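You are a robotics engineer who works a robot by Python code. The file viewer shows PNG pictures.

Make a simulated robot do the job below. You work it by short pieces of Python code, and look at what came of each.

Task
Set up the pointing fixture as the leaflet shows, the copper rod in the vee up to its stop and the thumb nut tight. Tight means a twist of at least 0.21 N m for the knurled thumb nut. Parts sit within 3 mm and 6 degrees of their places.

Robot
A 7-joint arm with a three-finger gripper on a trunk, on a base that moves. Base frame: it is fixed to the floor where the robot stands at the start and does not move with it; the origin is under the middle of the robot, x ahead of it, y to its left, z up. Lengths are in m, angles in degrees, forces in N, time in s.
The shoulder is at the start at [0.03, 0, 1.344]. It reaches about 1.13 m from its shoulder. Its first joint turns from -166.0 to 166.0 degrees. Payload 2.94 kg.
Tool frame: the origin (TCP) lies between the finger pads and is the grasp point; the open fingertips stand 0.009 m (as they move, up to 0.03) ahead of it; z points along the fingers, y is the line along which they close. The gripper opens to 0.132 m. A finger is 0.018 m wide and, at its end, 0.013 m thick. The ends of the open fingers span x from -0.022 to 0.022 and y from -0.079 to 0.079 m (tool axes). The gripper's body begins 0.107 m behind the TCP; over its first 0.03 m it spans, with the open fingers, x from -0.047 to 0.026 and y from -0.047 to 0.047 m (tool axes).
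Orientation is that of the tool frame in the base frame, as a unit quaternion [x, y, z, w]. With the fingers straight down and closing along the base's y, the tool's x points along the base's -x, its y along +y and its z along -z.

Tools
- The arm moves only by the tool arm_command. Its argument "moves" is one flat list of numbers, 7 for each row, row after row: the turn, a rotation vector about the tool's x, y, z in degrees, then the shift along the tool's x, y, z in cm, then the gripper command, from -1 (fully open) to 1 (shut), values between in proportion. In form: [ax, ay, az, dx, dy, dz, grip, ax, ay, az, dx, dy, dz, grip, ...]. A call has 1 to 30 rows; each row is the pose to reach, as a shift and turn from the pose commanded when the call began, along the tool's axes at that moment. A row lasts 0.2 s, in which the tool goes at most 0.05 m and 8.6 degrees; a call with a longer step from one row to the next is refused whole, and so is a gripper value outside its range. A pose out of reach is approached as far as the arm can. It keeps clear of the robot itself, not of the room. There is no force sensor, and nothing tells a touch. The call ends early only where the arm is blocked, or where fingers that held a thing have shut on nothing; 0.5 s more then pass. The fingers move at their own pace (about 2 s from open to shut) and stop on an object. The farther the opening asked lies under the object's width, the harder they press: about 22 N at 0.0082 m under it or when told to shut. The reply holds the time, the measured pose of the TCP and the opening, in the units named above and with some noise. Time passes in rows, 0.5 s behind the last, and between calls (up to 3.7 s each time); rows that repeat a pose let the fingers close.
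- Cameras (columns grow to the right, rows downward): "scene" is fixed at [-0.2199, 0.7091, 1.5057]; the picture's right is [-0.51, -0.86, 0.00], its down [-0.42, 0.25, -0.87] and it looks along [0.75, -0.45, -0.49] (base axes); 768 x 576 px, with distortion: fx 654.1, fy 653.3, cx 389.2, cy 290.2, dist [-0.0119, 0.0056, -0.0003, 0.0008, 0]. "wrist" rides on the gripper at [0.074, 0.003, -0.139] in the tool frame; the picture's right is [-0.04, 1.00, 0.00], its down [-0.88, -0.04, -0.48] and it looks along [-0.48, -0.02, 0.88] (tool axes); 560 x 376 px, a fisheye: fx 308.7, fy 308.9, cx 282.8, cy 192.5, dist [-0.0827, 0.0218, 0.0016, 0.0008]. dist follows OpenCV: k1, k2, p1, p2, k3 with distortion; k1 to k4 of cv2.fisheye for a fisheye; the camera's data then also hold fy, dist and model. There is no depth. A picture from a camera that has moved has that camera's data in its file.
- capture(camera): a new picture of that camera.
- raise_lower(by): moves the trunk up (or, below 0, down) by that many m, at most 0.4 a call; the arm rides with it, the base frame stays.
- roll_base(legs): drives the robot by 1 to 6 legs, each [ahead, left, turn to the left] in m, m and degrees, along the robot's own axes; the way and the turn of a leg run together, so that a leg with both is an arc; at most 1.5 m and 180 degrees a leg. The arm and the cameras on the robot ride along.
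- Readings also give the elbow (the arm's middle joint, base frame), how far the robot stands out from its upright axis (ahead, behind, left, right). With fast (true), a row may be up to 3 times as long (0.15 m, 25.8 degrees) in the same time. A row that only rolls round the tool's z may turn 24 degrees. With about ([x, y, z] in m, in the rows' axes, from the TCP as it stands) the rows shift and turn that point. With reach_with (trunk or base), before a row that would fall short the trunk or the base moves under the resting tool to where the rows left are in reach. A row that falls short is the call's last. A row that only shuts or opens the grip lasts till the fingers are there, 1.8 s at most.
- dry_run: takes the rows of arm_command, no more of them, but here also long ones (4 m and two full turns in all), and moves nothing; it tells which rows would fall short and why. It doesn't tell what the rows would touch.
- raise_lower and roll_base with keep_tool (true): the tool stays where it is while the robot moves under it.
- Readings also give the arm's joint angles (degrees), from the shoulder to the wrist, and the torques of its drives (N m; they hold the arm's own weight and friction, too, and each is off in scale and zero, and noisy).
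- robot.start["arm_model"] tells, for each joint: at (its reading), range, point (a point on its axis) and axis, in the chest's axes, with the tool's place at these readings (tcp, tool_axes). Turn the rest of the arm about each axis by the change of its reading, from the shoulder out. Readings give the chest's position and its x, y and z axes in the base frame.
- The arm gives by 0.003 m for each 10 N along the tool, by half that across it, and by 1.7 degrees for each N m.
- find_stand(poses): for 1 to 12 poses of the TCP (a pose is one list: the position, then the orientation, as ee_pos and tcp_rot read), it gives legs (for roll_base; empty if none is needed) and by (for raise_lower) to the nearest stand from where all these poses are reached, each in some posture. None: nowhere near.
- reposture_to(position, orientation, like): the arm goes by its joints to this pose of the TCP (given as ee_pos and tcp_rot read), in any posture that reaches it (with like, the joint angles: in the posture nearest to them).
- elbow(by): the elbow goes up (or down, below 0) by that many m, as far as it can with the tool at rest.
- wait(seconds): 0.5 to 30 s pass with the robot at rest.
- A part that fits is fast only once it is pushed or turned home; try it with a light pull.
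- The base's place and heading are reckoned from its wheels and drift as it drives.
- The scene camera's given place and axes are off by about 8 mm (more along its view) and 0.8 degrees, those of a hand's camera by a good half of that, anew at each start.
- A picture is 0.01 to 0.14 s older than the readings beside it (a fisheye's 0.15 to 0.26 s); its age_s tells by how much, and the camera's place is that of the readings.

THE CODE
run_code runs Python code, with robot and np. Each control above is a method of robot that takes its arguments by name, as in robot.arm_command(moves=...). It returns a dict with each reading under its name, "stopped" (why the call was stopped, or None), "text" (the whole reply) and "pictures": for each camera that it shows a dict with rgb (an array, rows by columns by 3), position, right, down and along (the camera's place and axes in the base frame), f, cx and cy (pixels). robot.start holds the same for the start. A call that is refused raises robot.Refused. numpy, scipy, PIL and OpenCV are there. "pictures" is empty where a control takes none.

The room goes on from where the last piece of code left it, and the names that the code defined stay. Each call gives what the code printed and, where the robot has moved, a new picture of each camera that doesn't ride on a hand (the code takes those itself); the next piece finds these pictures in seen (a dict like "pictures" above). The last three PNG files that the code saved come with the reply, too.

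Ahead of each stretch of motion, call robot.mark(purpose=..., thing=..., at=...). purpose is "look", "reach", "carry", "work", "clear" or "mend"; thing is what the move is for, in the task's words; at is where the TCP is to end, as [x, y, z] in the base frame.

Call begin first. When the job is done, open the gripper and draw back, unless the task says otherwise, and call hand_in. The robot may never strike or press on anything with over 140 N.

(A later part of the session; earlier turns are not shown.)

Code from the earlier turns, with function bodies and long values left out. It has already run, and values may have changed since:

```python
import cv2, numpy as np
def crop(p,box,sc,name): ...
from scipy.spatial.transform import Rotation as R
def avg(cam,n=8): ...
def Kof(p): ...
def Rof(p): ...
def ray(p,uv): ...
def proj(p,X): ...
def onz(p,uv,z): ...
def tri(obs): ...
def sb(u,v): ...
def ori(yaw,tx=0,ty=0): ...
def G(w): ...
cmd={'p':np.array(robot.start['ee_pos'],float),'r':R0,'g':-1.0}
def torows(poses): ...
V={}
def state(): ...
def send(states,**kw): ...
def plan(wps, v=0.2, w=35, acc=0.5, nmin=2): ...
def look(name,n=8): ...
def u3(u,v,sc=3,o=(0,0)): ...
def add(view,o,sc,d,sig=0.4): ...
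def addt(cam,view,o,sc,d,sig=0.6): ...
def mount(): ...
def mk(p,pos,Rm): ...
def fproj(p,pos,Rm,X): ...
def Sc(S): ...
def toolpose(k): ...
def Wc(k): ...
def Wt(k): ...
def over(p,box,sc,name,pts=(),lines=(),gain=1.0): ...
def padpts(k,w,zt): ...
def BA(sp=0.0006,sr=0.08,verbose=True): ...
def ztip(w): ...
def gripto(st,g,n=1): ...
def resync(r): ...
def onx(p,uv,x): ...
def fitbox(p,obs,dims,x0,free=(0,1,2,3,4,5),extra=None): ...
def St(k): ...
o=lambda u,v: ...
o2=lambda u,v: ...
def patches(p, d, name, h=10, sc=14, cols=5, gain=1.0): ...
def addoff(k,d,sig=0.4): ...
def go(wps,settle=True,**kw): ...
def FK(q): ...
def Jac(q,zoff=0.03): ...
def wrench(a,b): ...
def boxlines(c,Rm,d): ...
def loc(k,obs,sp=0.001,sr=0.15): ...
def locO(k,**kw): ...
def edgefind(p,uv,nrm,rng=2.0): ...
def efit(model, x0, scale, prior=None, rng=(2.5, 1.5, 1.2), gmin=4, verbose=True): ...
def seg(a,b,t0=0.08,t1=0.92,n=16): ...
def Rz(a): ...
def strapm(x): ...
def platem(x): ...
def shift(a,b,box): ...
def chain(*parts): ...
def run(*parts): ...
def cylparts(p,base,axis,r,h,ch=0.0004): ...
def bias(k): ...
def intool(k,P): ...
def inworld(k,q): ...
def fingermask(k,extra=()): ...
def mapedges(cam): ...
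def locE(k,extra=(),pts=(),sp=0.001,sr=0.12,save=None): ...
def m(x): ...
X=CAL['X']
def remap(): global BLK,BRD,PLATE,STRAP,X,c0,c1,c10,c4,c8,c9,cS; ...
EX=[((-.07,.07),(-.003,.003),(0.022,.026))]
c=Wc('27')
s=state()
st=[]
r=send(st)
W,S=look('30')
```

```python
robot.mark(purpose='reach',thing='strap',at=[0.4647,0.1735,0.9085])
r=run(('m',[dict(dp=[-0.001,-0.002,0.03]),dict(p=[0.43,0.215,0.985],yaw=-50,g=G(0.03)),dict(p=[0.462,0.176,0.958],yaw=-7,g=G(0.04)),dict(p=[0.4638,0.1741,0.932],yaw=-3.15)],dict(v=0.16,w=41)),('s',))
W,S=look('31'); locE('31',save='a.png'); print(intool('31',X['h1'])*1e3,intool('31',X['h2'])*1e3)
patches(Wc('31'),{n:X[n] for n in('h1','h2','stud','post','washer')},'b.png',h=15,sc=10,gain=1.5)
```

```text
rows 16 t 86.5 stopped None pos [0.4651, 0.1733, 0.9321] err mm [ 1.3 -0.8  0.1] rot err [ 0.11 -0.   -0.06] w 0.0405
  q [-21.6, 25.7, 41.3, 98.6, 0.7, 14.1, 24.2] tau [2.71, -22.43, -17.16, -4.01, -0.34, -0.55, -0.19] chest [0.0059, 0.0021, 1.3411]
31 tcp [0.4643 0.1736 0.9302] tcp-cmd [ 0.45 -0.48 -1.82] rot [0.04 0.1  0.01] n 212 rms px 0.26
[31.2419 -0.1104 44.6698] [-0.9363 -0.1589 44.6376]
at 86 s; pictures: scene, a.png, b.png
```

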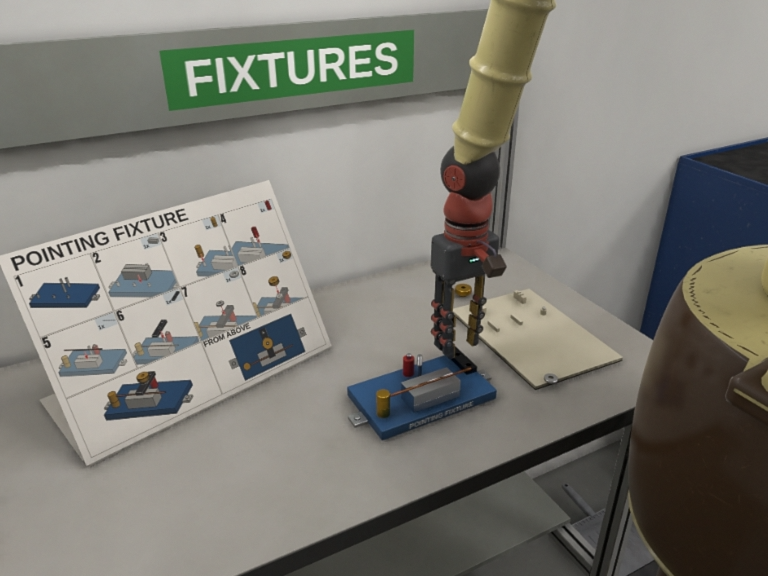

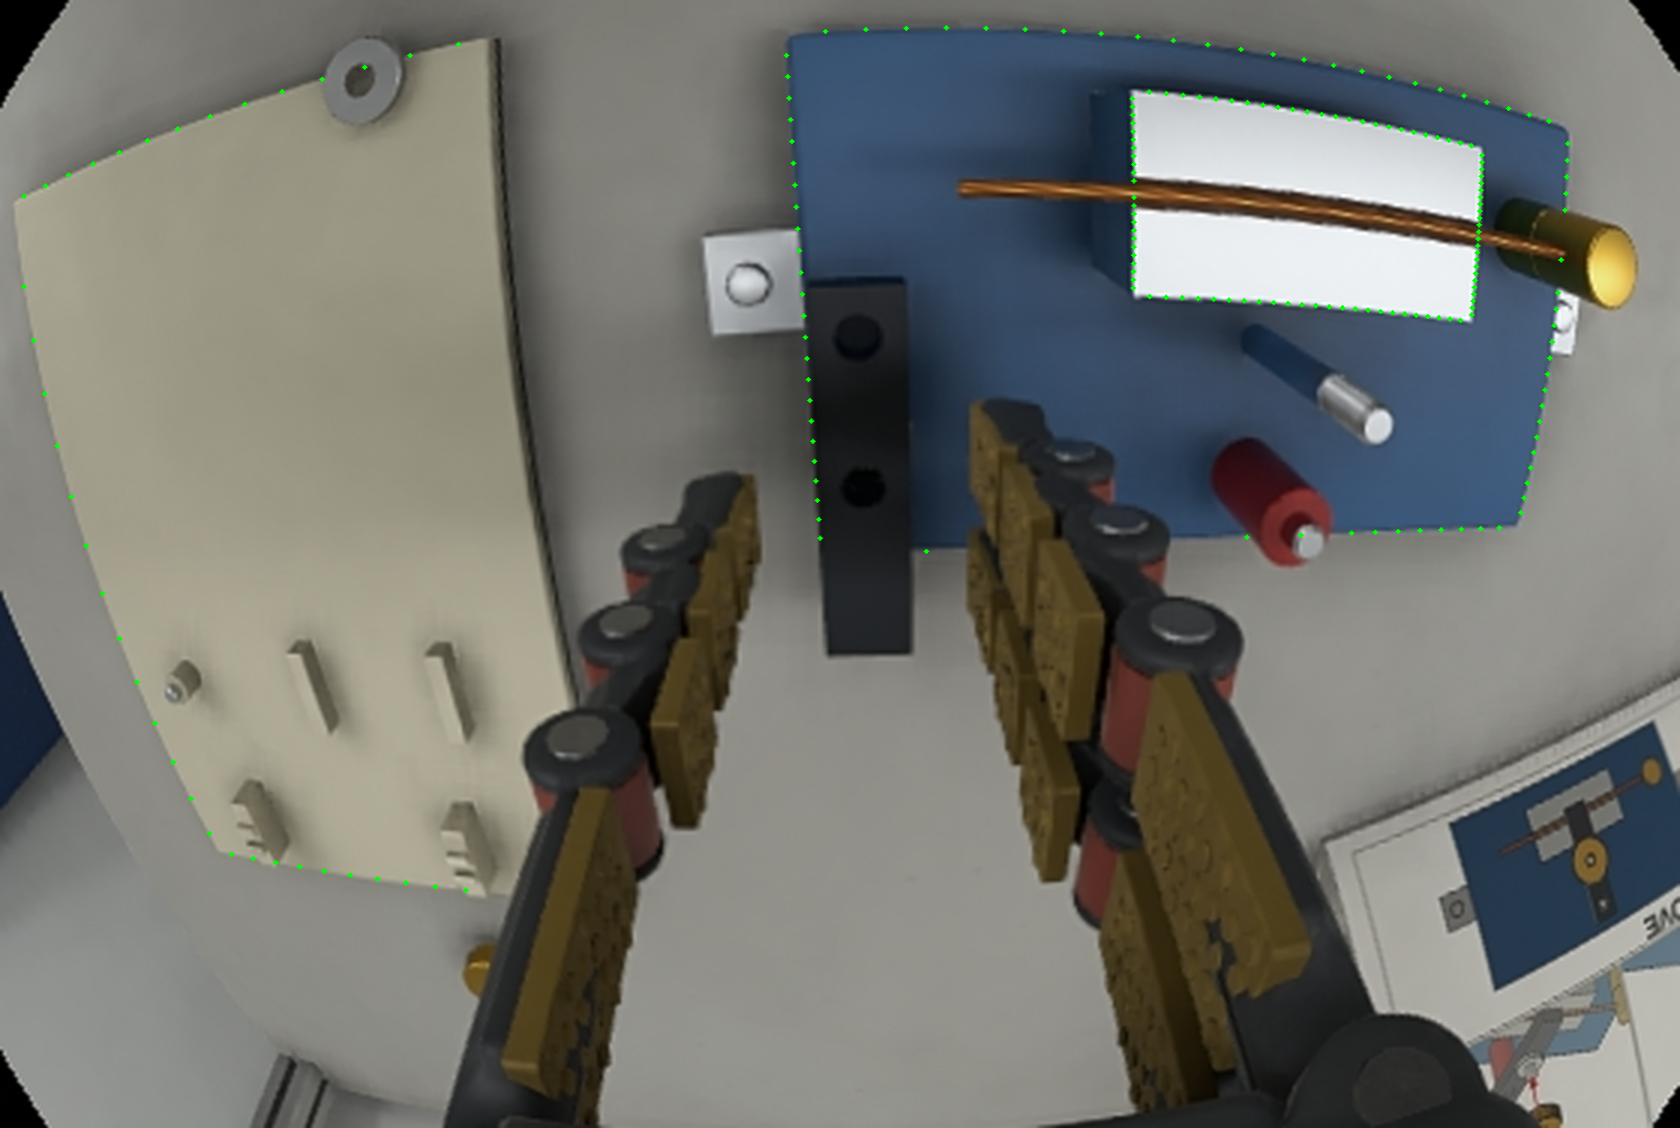

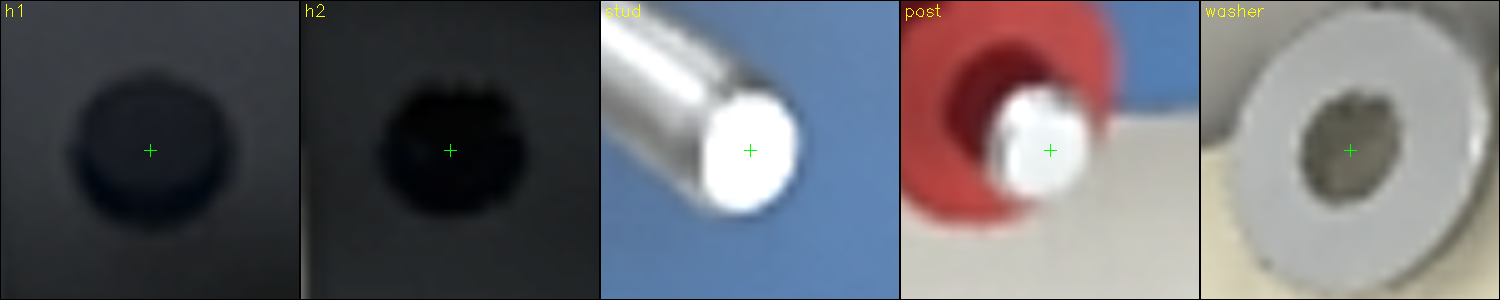

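```python
r=run(('m',[dict(p=[0.4643,0.174,0.9097],g=G(0.032))],dict(v=0.06)),('g',1.0,2))
W,S=look('32'); EX=[((-.044,.044),(-.012,.012),(0.022,.033))]; locE('32',EX); print(intool('32',X['h1'])*1e3,intool('32',X['h2'])*1e3,wrench(V['31']['r'],r))
over(Wc('32'),(220,80,360,260),6,'a.png',[X['h1'],X['h2']],gain=1.5); crop(S,(410,315,500,390),10,'c.png')
t=np.array([0.4398,0.2641,0.975])
print(robot.dry_run(moves=torows([(cmd['p']+[0,0,.07],ori(20),1),(t+[0,0,.02],ori(100),1),(t,ori(177.9),1),(t-[0,0,.04],ori(177.9),1)]))['text'])
```

```text
rows 7 t 88.5 stopped None pos [0.4669, 0.1736, 0.9092] err mm [ 2.6 -0.4 -0.5] rot err [-0.22  0.35 -0.17] w 0.0201
  q [-21.6, 28.5, 42.0, 96.6, 0.3, 12.9, 24.5] tau [3.34, -23.94, -17.29, -3.35, -0.27, -0.8, -0.22] chest [0.0062, 0.0024, 1.3411]
32 tcp [0.4654 0.1733 0.9081] tcp-cmd [ 1.12 -0.73 -1.58] rot [-0.12  0.43 -0.11] n 186 rms px 0.26
[32.3323  0.1942 22.7927] [ 0.1548  0.2109 22.5771] (array([-0.32,  0.56, -0.66, -0.07,  0.09,  0.01]), array([ 0.32, -1.05,  0.28,  0.92,  0.09, -0.11, -0.05]))
would fall short: row 3, 4 (row 3: joint 7 at its end (1 is at the shoulder); short by 0.002 m and 35.0 degrees; another posture of the arm reaches the last pose; with reach_with the robot looks for a place from which the rows are in reach)
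at 89 s; pictures: scene, a.png, c.png
```

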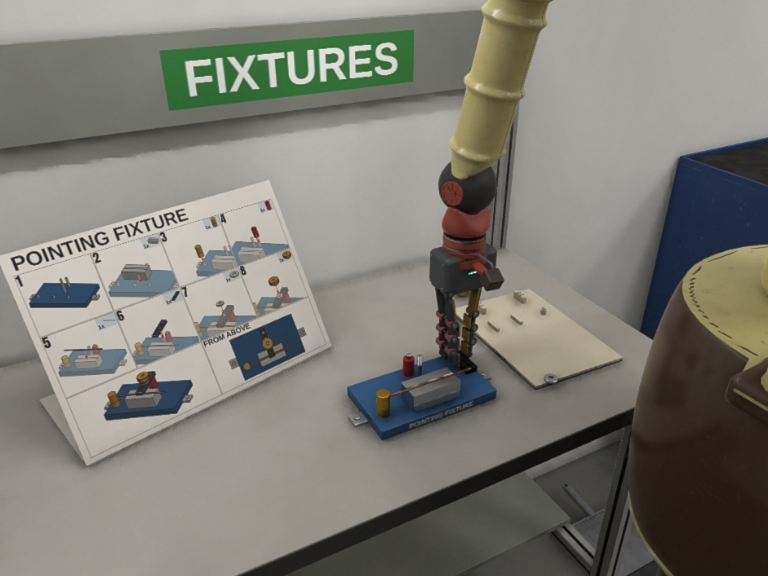

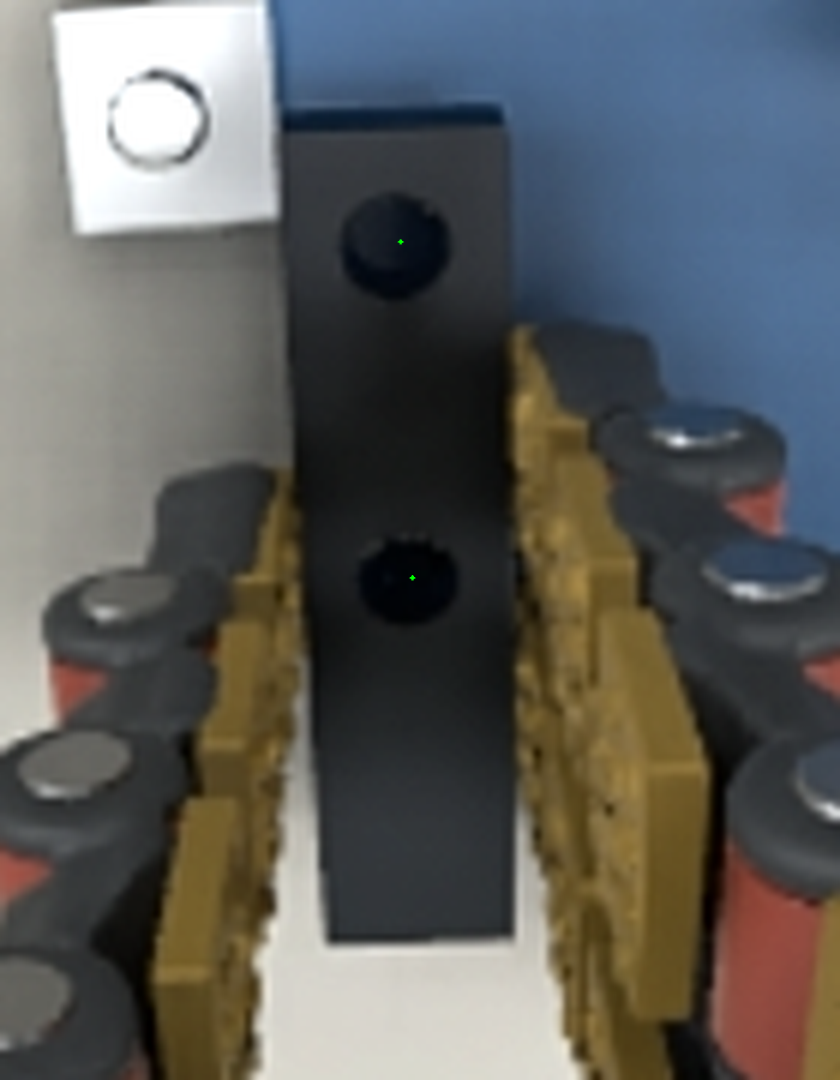

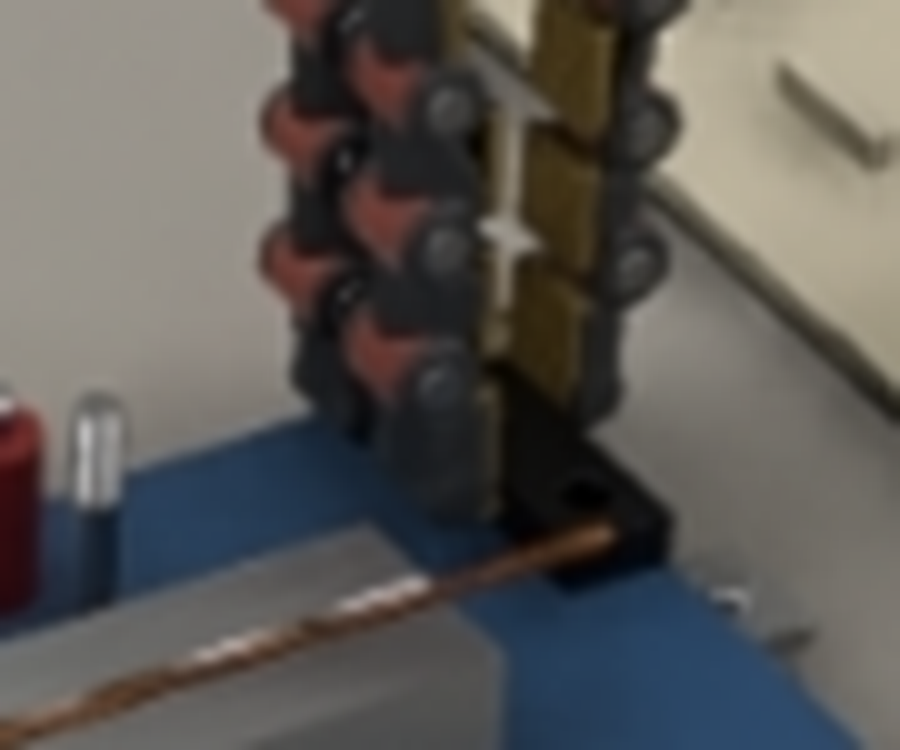

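```python
def torows(poses):
    rows=[]; prev=np.zeros(3)
    for p,r,g in poses:
        v=(cmd['r'].inv()*r).as_rotvec(degrees=True); n=np.linalg.norm(v)
        if n>1e-6: v=min([v/n*(n+360*k) for k in(-1,0,1)],key=lambda a:np.linalg.norm(a-prev))
        prev=v; rows+=list(v)+list(cmd['r'].inv().apply(np.array(p)-cmd['p'])*100)+[float(np.clip(g,-1,1))]
    return [float(x) for x in rows]
d=robot.dry_run(moves=torows([(cmd['p']+[0,0,.07],ori(20),1),(t+[0,0,.02],ori(100),1),(t,ori(177.9),1),(t-[0,0,.04],ori(177.9),1)]))['text']; print(d)
assert d.startswith('every')
robot.mark(purpose='carry',thing='strap',at=[0.4398,0.2641,0.939])
t=np.array([0.4398-0.001,0.2641+0.0005,0.9317+0.0318+0.007])
st=chain(('m',[dict(dp=[0.002,0,0.04]),dict(p=[0.46,0.195,0.99],yaw=45),dict(p=t+[0,0,0.015],yaw=172),dict(p=t,yaw=177.8)],dict(v=0.12,w=42,acc=0.5)))
print(len(st))
if len(st)>29:
    k=len(st)-29; print(st[k-1])
```

```text
every row is in reach
26
at 89 s; pictures: scene
```

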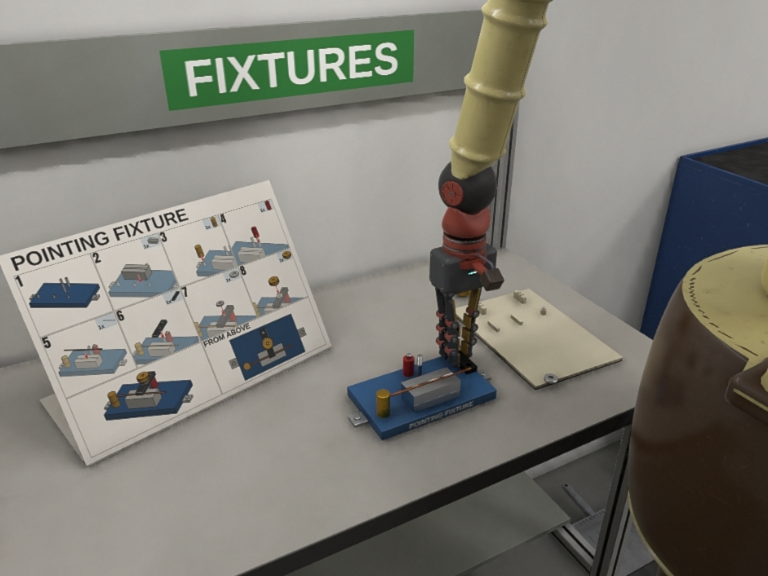

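```python
st=st[:-1]+[st[-1]+0.12*(st[-2]-st[-1]),st[-1]]
r=send(st)
if r['stopped']: print(r['text']); resync(r)
W,S=look('33'); locE('33',EX,save='a.png')
w_=Wt('33'); s_=St('33')
def strapT(x):
    Rm=R.from_rotvec(x[3:6],degrees=True).as_matrix(); P=lambda a,b,z:x[:3]+Rm@np.array([a,b,z])
    circ=lambda a:np.array([P(a+0.0047*np.cos(t),0.0047*np.sin(t),0) for t in np.linspace(0,6.1,20)])
    return P,circ
def m(x):
    P,circ=strapT(x); A,B=0.0428,-0.0422
    return [(w_,circ(0)),(w_,circ(0.032)),(w_,seg(P(A,.01,.0003),P(.025,.01,.0003))),(w_,seg(P(A,-.01,.0003),P(.012,-.01,.0003))),(w_,seg(P(A,-.01,.0088),P(A,.01,.0088))),(w_,seg(P(B,-.01,.0003),P(B,.01,.0003))),(w_,seg(P(B,.01,.0003),P(-.028,.01,.0003),n=8)),(w_,seg(P(B,-.01,.0003),P(-.028,-.01,.0003),n=8)),
      (s_,seg(P(B,-.01,.0088),P(B,.01,.0088),n=8)),(s_,seg(P(B,-.01,.0088),P(-.015,-.01,.0088),n=8)),(s_,seg(P(A,-.01,.0088),P(.03,-.01,.0088),n=6))]
x=efit(m,[0,0,0.0226,0,0,0],[.002,.002,.002,1,1,1],prior=[.002,.002,.001,1,1,1],gmin=2); print(x); HSt=x
P,_=strapT(x)
print('stud',(X['stud']-inworld('33',P(0,0,.009)))*1e3,'post',(X['post']-inworld('33',P(.032,0,.009)))*1e3)
over(w_,(220,80,360,260),6,'b.png',[intool('33',X['stud'])],[L for p,L in m(x) if p is w_],gain=1.5); over(s_,(380,310,460,400),11,'c.png',[],[L for p,L in m(x) if p is s_],gain=1.3)
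```

```text
rows 27 t 94.3 stopped None pos [0.4398, 0.2643, 0.9714] err mm [ 1.  -0.3  0.9] rot err [ 0.12  0.23 -0.32] w 0.0201
  q [-32.7, 22.6, 39.3, 98.3, 0.6, 19.5, -145.4] tau [3.34, -23.07, -18.79, -5.5, -0.31, -0.53, -0.25] chest [0.0053, 0.0053, 1.3393]
33 tcp [0.4401 0.2634 0.9701] tcp-cmd [ 1.31 -1.23 -0.39] rot [ 0.15  0.07 -0.23] n 58 rms px 0.28
edge means [(-0.27, 20), (-0.19, 20), (0.08, 16), (-0.09, 16), (0.27, 16), (-0.04, 16), (-0.02, 8), (-0.05, 8), (0.05, 8), (0.25, 8), (-0.58, 6)] sd [0.0001 0.     0.0002 0.7476 0.2108 0.0638]
[-0.0002 -0.0002  0.0226 -0.2588  0.4781  0.0243]
stud [-0.0723  0.481  -6.8028] post [ -0.2192   0.7082 -24.8989]
at 94 s; pictures: scene, a.png, b.png, c.png
```

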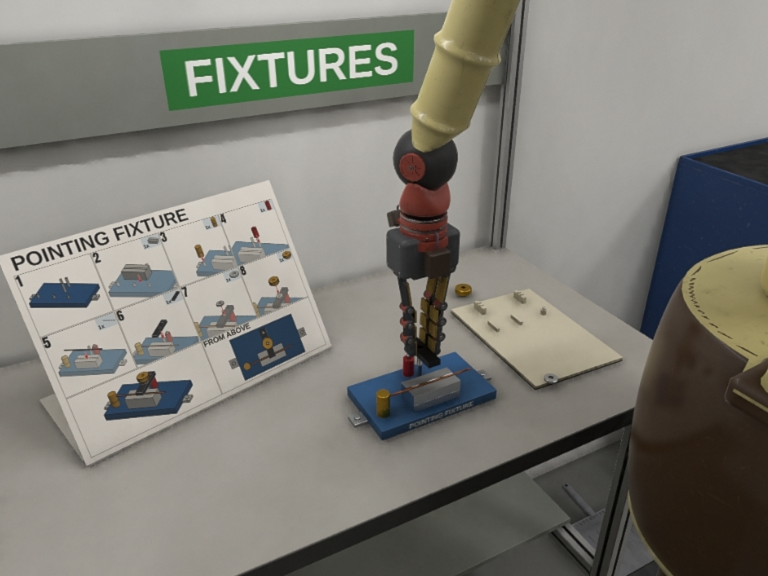

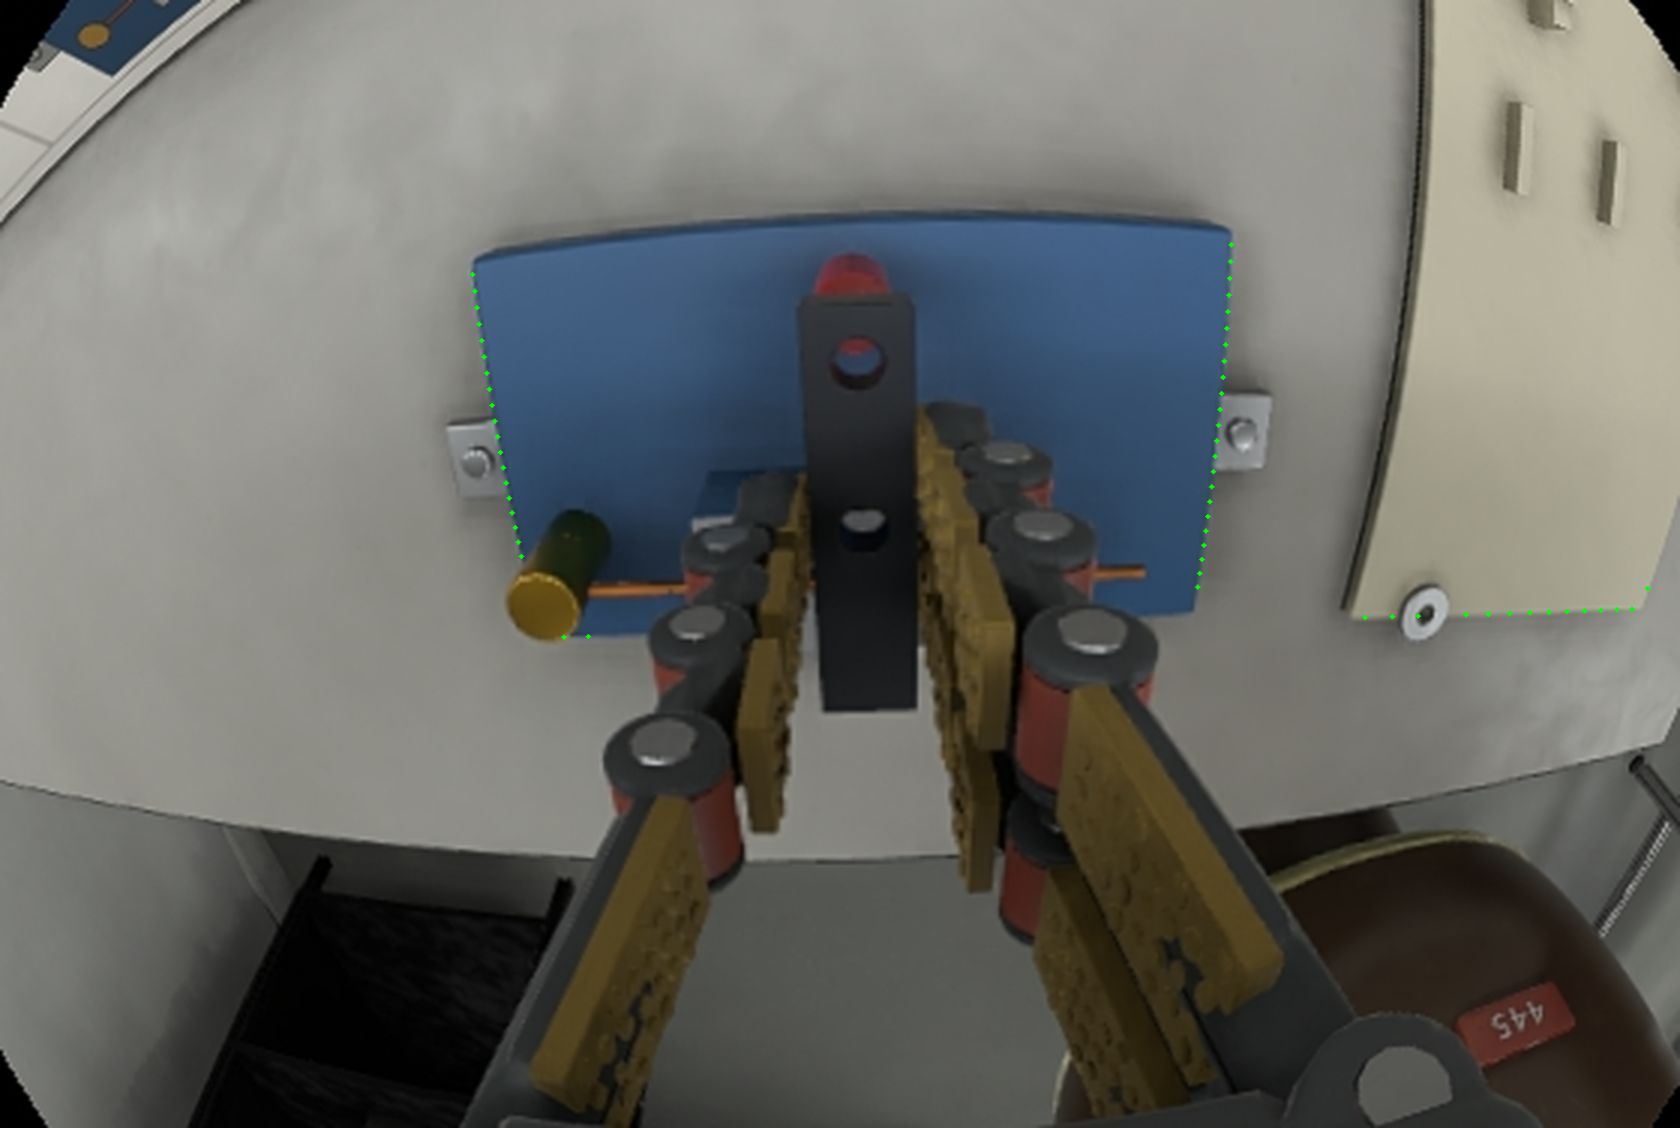

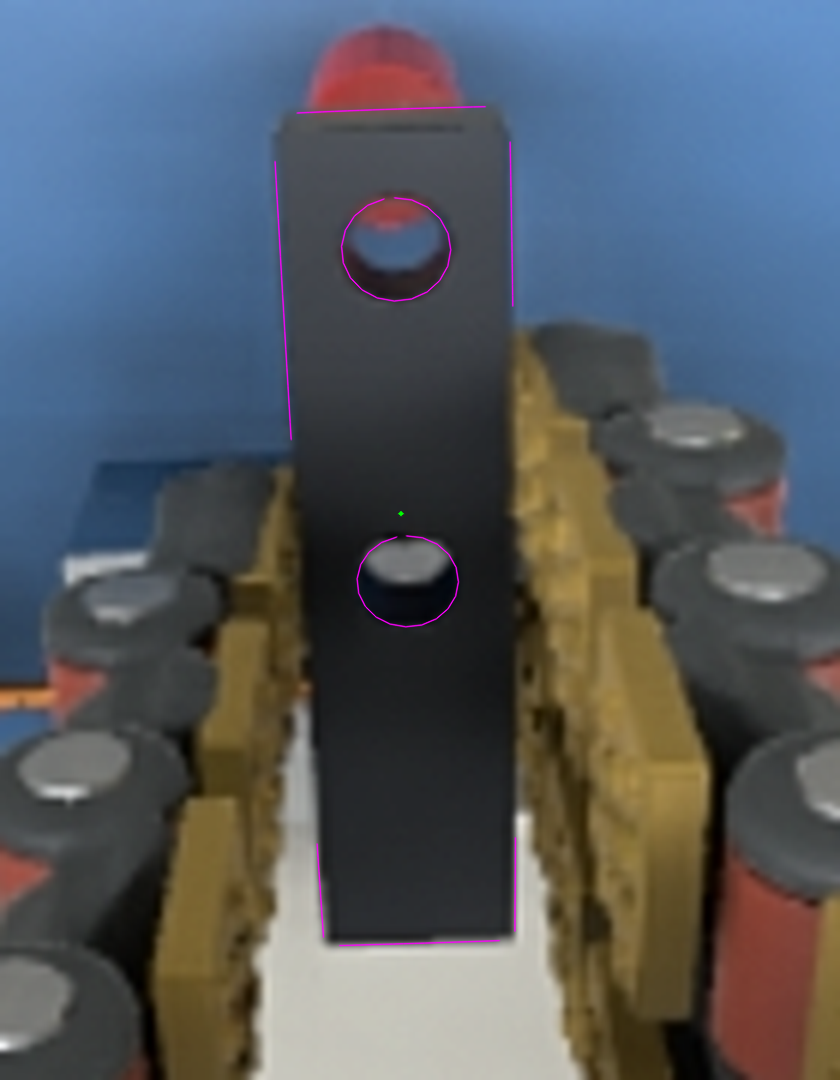

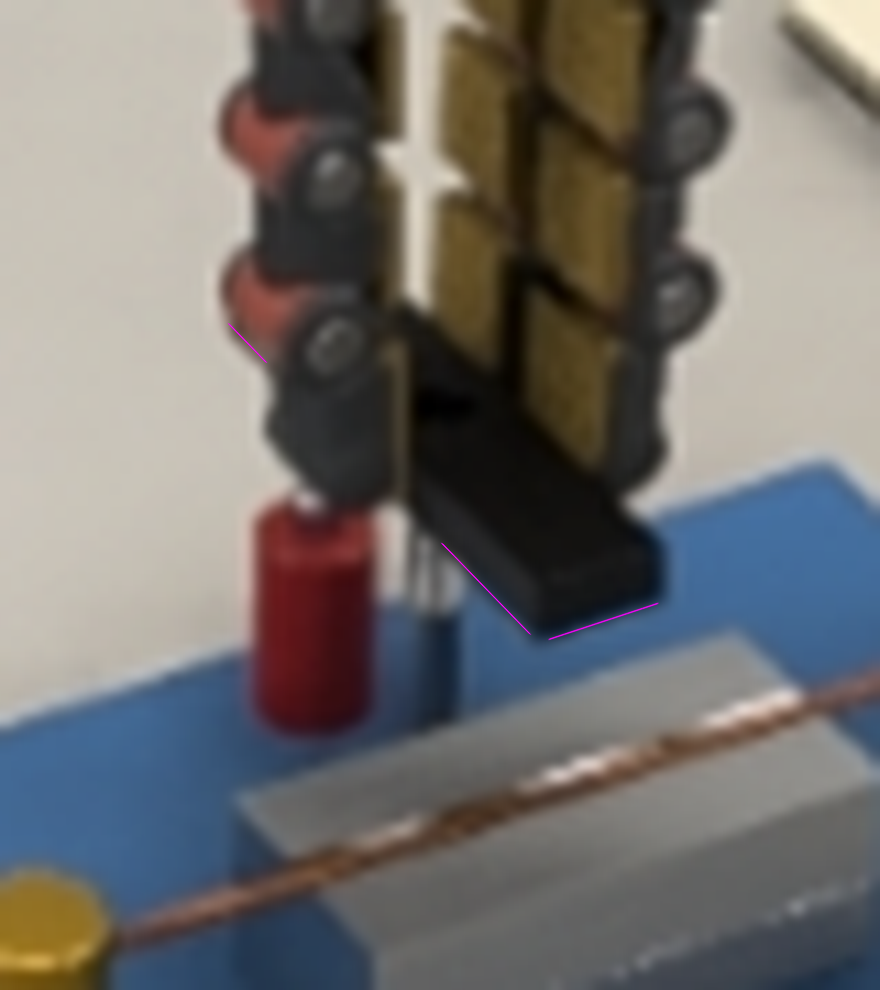

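```python
patches(Wc('33'),{n:X[n] for n in('boltL','boltR','plBL','plFR','washer')},'b.png',h=15,sc=10,gain=1.3)
```

```text
at 94 s; pictures: b.png
```

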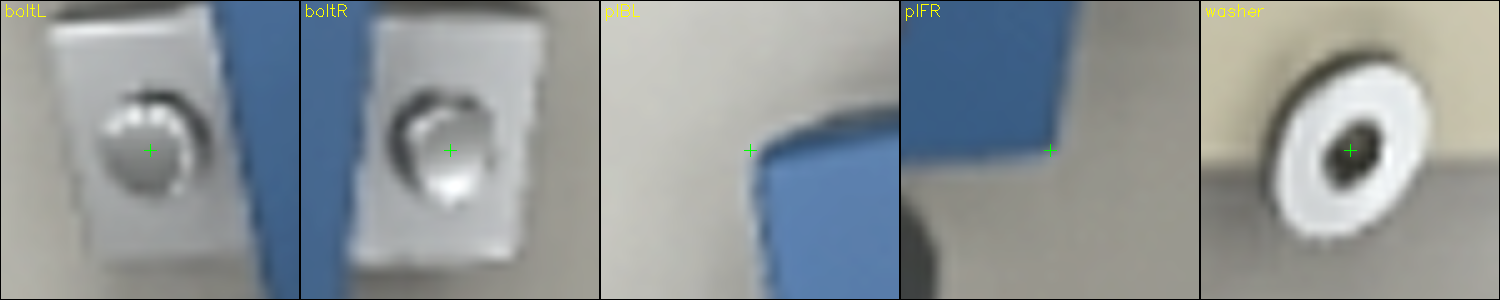

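```python
r=run(('m',[dict(dp=[-0.0001,0.0004,-0.004],yaw=178.0),dict(dp=[0,0,-0.009])],dict(v=0.02,acc=0.4)),('s',))
W,S=look('34'); locE('34',EX); f=wrench(V['33']['r'],r); print(f)
print('stud',(X['stud']-inworld('34',P(0,0,.009)))*1e3,'post',(X['post']-inworld('34',P(.032,0,.009)))*1e3)
over(Wt('34'),(220,80,360,260),6,'b.png',[intool('34',X['stud'])],[L for p,L in m(HSt) if p is w_],gain=1.5); crop(S,(380,320,470,400),8,'c.png')
```

```text
rows 7 t 95.8 stopped None pos [0.4402, 0.2653, 0.9572] err mm [ 1.5  0.3 -0.3] rot err [ 0.    0.23 -0.06] w 0.0201
  q [-32.7, 24.0, 39.8, 97.4, 0.6, 18.6, -145.8] tau [3.09, -23.88, -18.35, -5.29, -0.33, -0.48, -0.36] chest [0.0054, 0.0054, 1.3393]
34 tcp [0.4405 0.2644 0.9576] tcp-cmd [ 1.83 -0.59  0.08] rot [0.08 0.14 0.05] n 58 rms px 0.24
(array([ 0.57, -0.25, -0.45, -0.02,  0.02, -0.1 ]), array([ 0.1 , -0.7 ,  0.44,  0.08,  0.02, -0.03, -0.01]))
stud [-0.4591 -0.521   5.7273] post [ -0.6165  -0.5614 -12.3348]
at 96 s; pictures: scene, b.png, c.png
```

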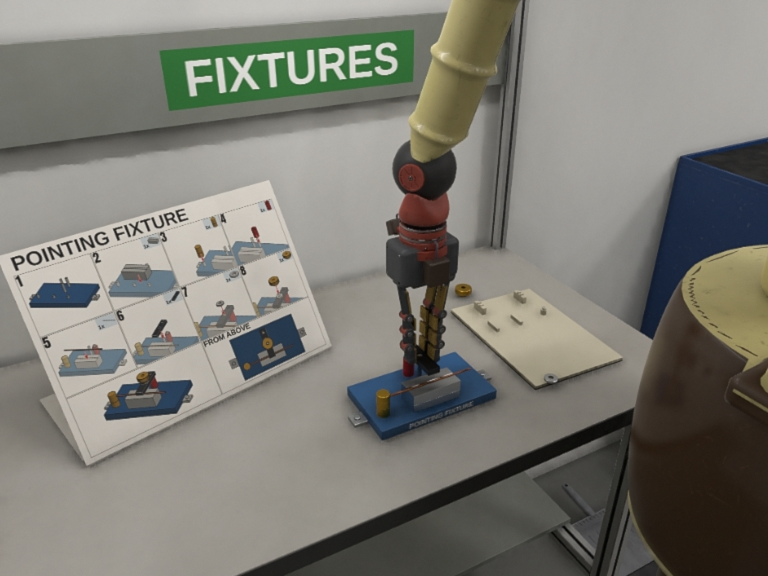

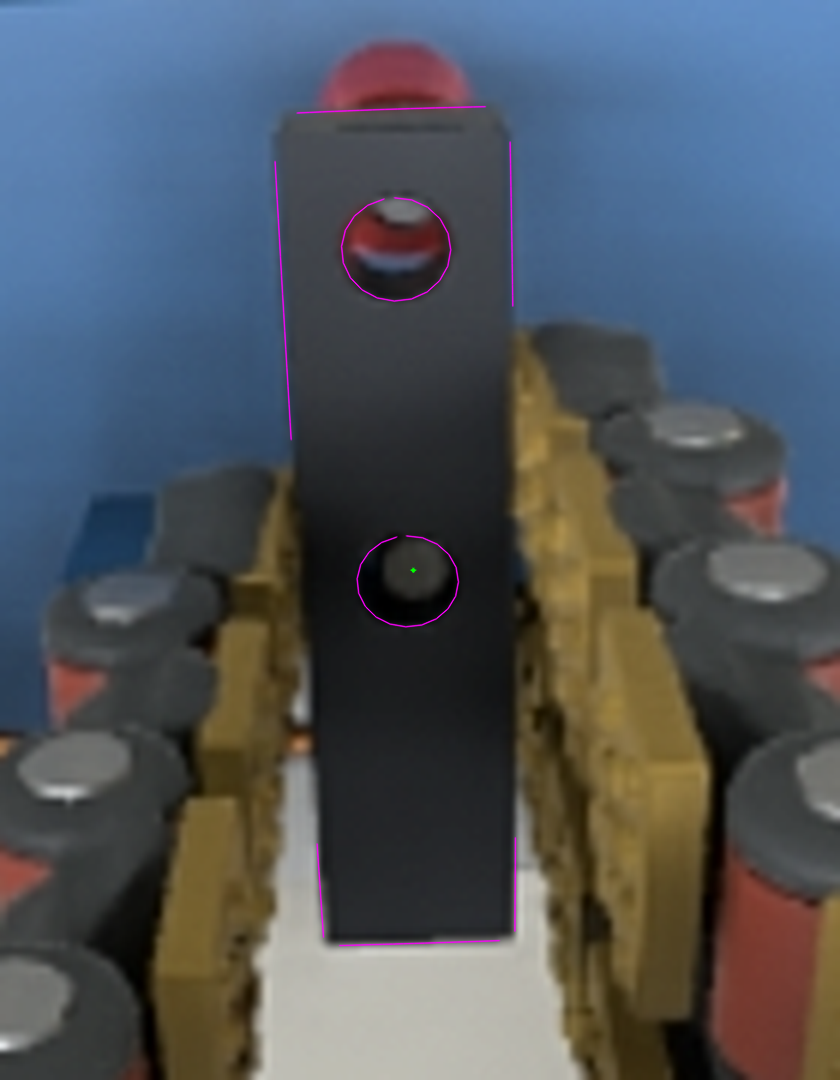

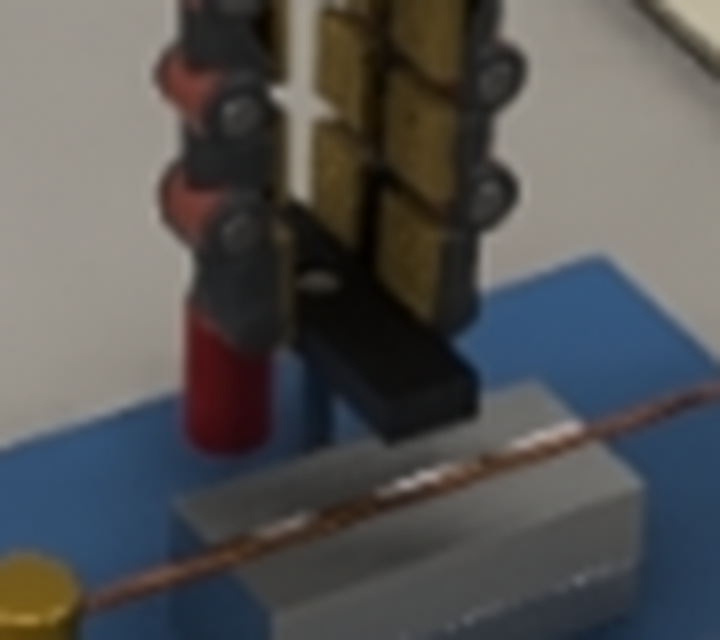

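```python
r=run(('m',[dict(dp=[-0.0004,-0.0006,-0.005]),dict(dp=[0,0,-0.0148])],dict(v=0.022,acc=0.5)),('s',))
W,S=look('35'); locE('35',EX); f=wrench(V['33']['r'],r); print(f)
print('stud',(X['stud']-inworld('35',P(0,0,.009)))*1e3,'post',(X['post']-inworld('35',P(.032,0,.009)))*1e3,inworld('35',P(0,0,.009)))
over(Wt('35'),(220,80,360,260),6,'b.png',[intool('35',X['stud']),intool('35',X['post'])],[L for p,L in m(HSt) if p is w_],gain=1.5); crop(S,(380,320,470,400),10,'c.png')
```

```text
rows 9 t 97.9 stopped None pos [0.4399, 0.2655, 0.939] err mm [1.6 1.1 1.3] rot err [-0.11  0.23 -0.06] w 0.0201
  q [-32.8, 26.1, 40.5, 96.1, 0.2, 17.1, -145.4] tau [3.26, -22.76, -16.27, -3.61, -0.19, -0.77, -0.25] chest [0.0058, 0.0048, 1.3403]
35 tcp [0.44   0.264  0.9382] tcp-cmd [ 1.71 -0.43  0.48] rot [0.12 0.07 0.07] n 62 rms px 0.23
(array([ 0.44, -0.4 ,  4.86, -0.1 ,  0.12,  0.02]), array([ 0.19, -1.96,  0.7 ,  1.14,  0.04, -0.14, -0.02]))
stud [ 0.0204 -0.1074 25.1248] post [-0.1372 -0.1618  7.0236] [0.4398 0.2642 0.9066]
at 98 s; pictures: scene, b.png, c.png
```

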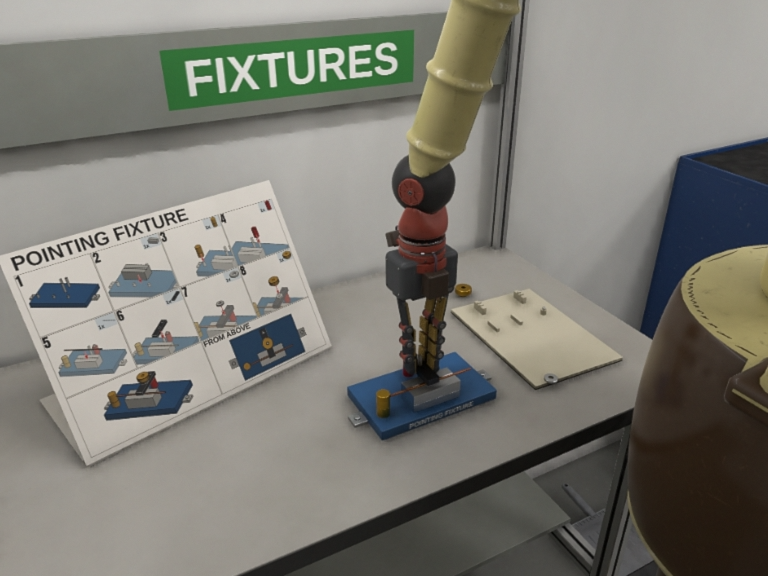

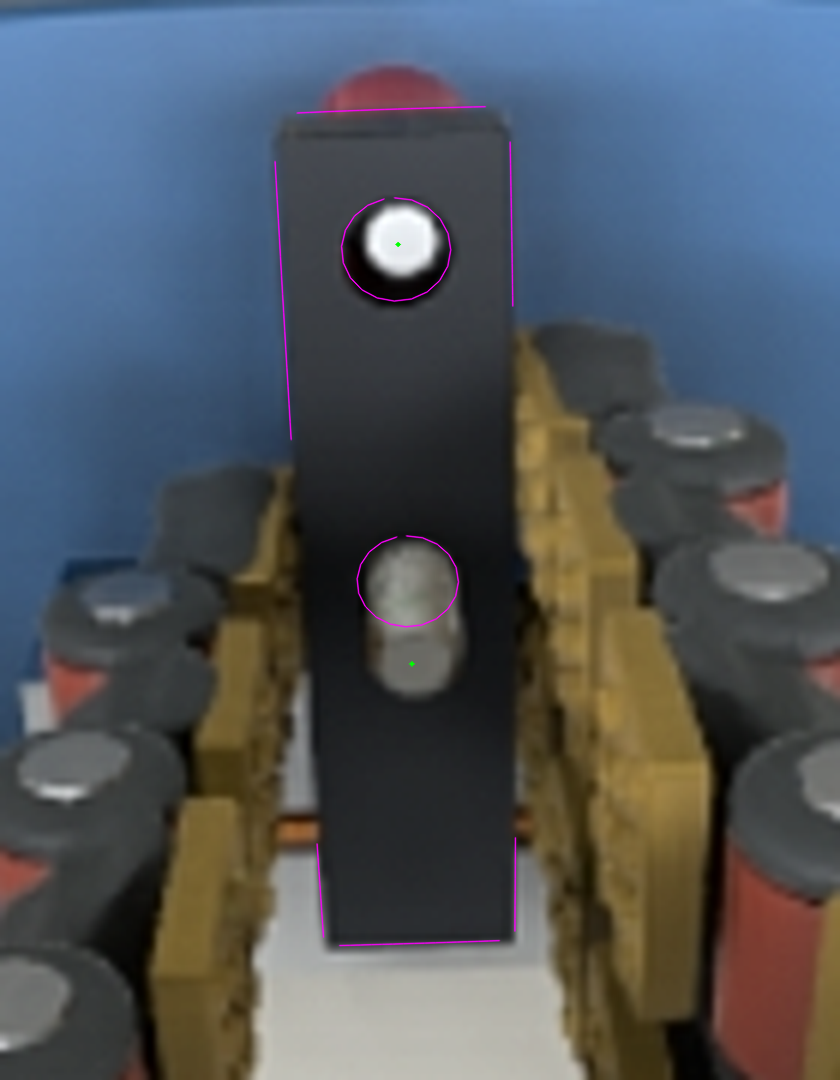

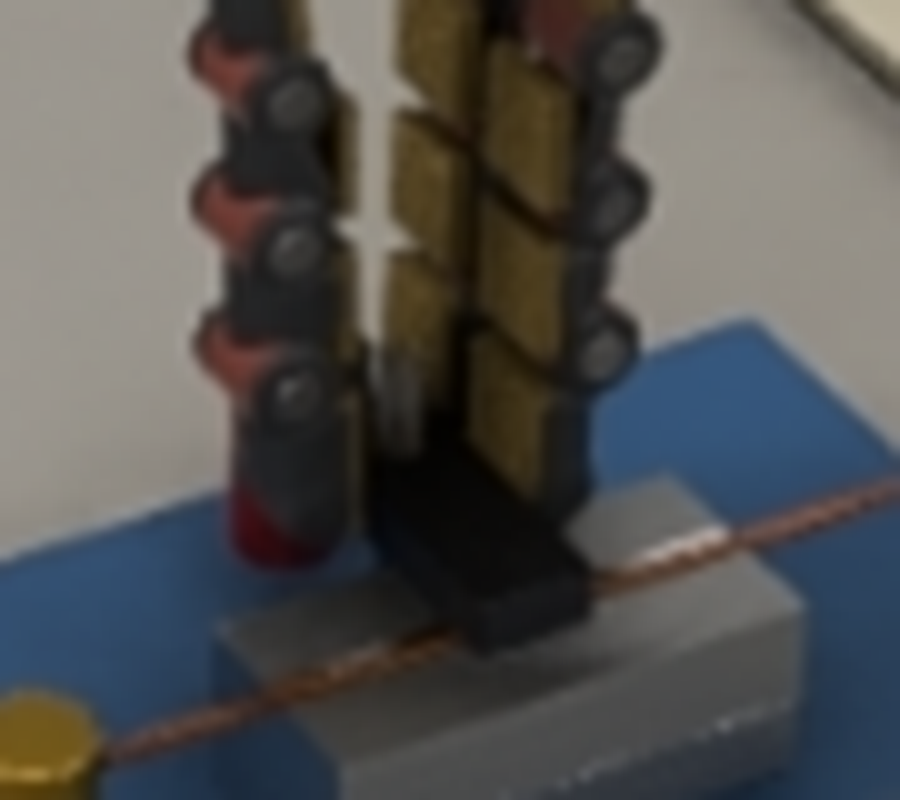

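```python
robot.mark(purpose='clear',thing='strap',at=[0.44,0.264,0.98])
r=run(('g',G(0.038)))
robot.mark(purpose='reach',thing='washer',at=[0.3567,0.0692,0.8955])
t=np.array([0.3567-0.001,0.0692+0.001,0.918])
r=run(('m',[dict(dp=[0,0,0.03]),dict(p=[0.41,0.19,0.982]),dict(p=t+[0.002,0.006,0.025],yaw=175.5),dict(p=t)],dict(v=0.17)),('s',))
W,S=look('36'); locE('36',save='a.png'); crop(W,(245,115,335,195),12,'b.png'); crop(S,(360,320,590,420),6,'c.png')
```

```text
rows 1 t 98.9 stopped None pos [0.4391, 0.2646, 0.9377] err mm [0.8 0.2 0. ] rot err [-0.11  0.23 -0.06] w 0.0375
  q [-32.8, 26.2, 40.6, 96.1, 0.3, 17.0, -145.5] tau [3.04, -23.66, -17.6, -4.88, -0.32, -0.56, -0.31] chest [0.0042, 0.0039, 1.3411]
rows 12 t 101.5 stopped None pos [0.3562, 0.0699, 0.9179] err mm [ 0.5 -0.3 -0.1] rot err [-0.12 -0.11  0.26] w 0.0375
  q [-12.0, 16.8, 51.7, 111.5, 2.0, -0.3, -165.7] tau [3.85, -17.09, -14.36, -0.02, -0.25, -0.7, -0.29] chest [0.0041, 0.0027, 1.3435]
36 tcp [0.3585 0.0694 0.9188] tcp-cmd [ 2.79 -0.76  0.79] rot [0.18 0.05 0.19] n 134 rms px 0.35
at 102 s; pictures: scene, a.png, b.png, c.png
```

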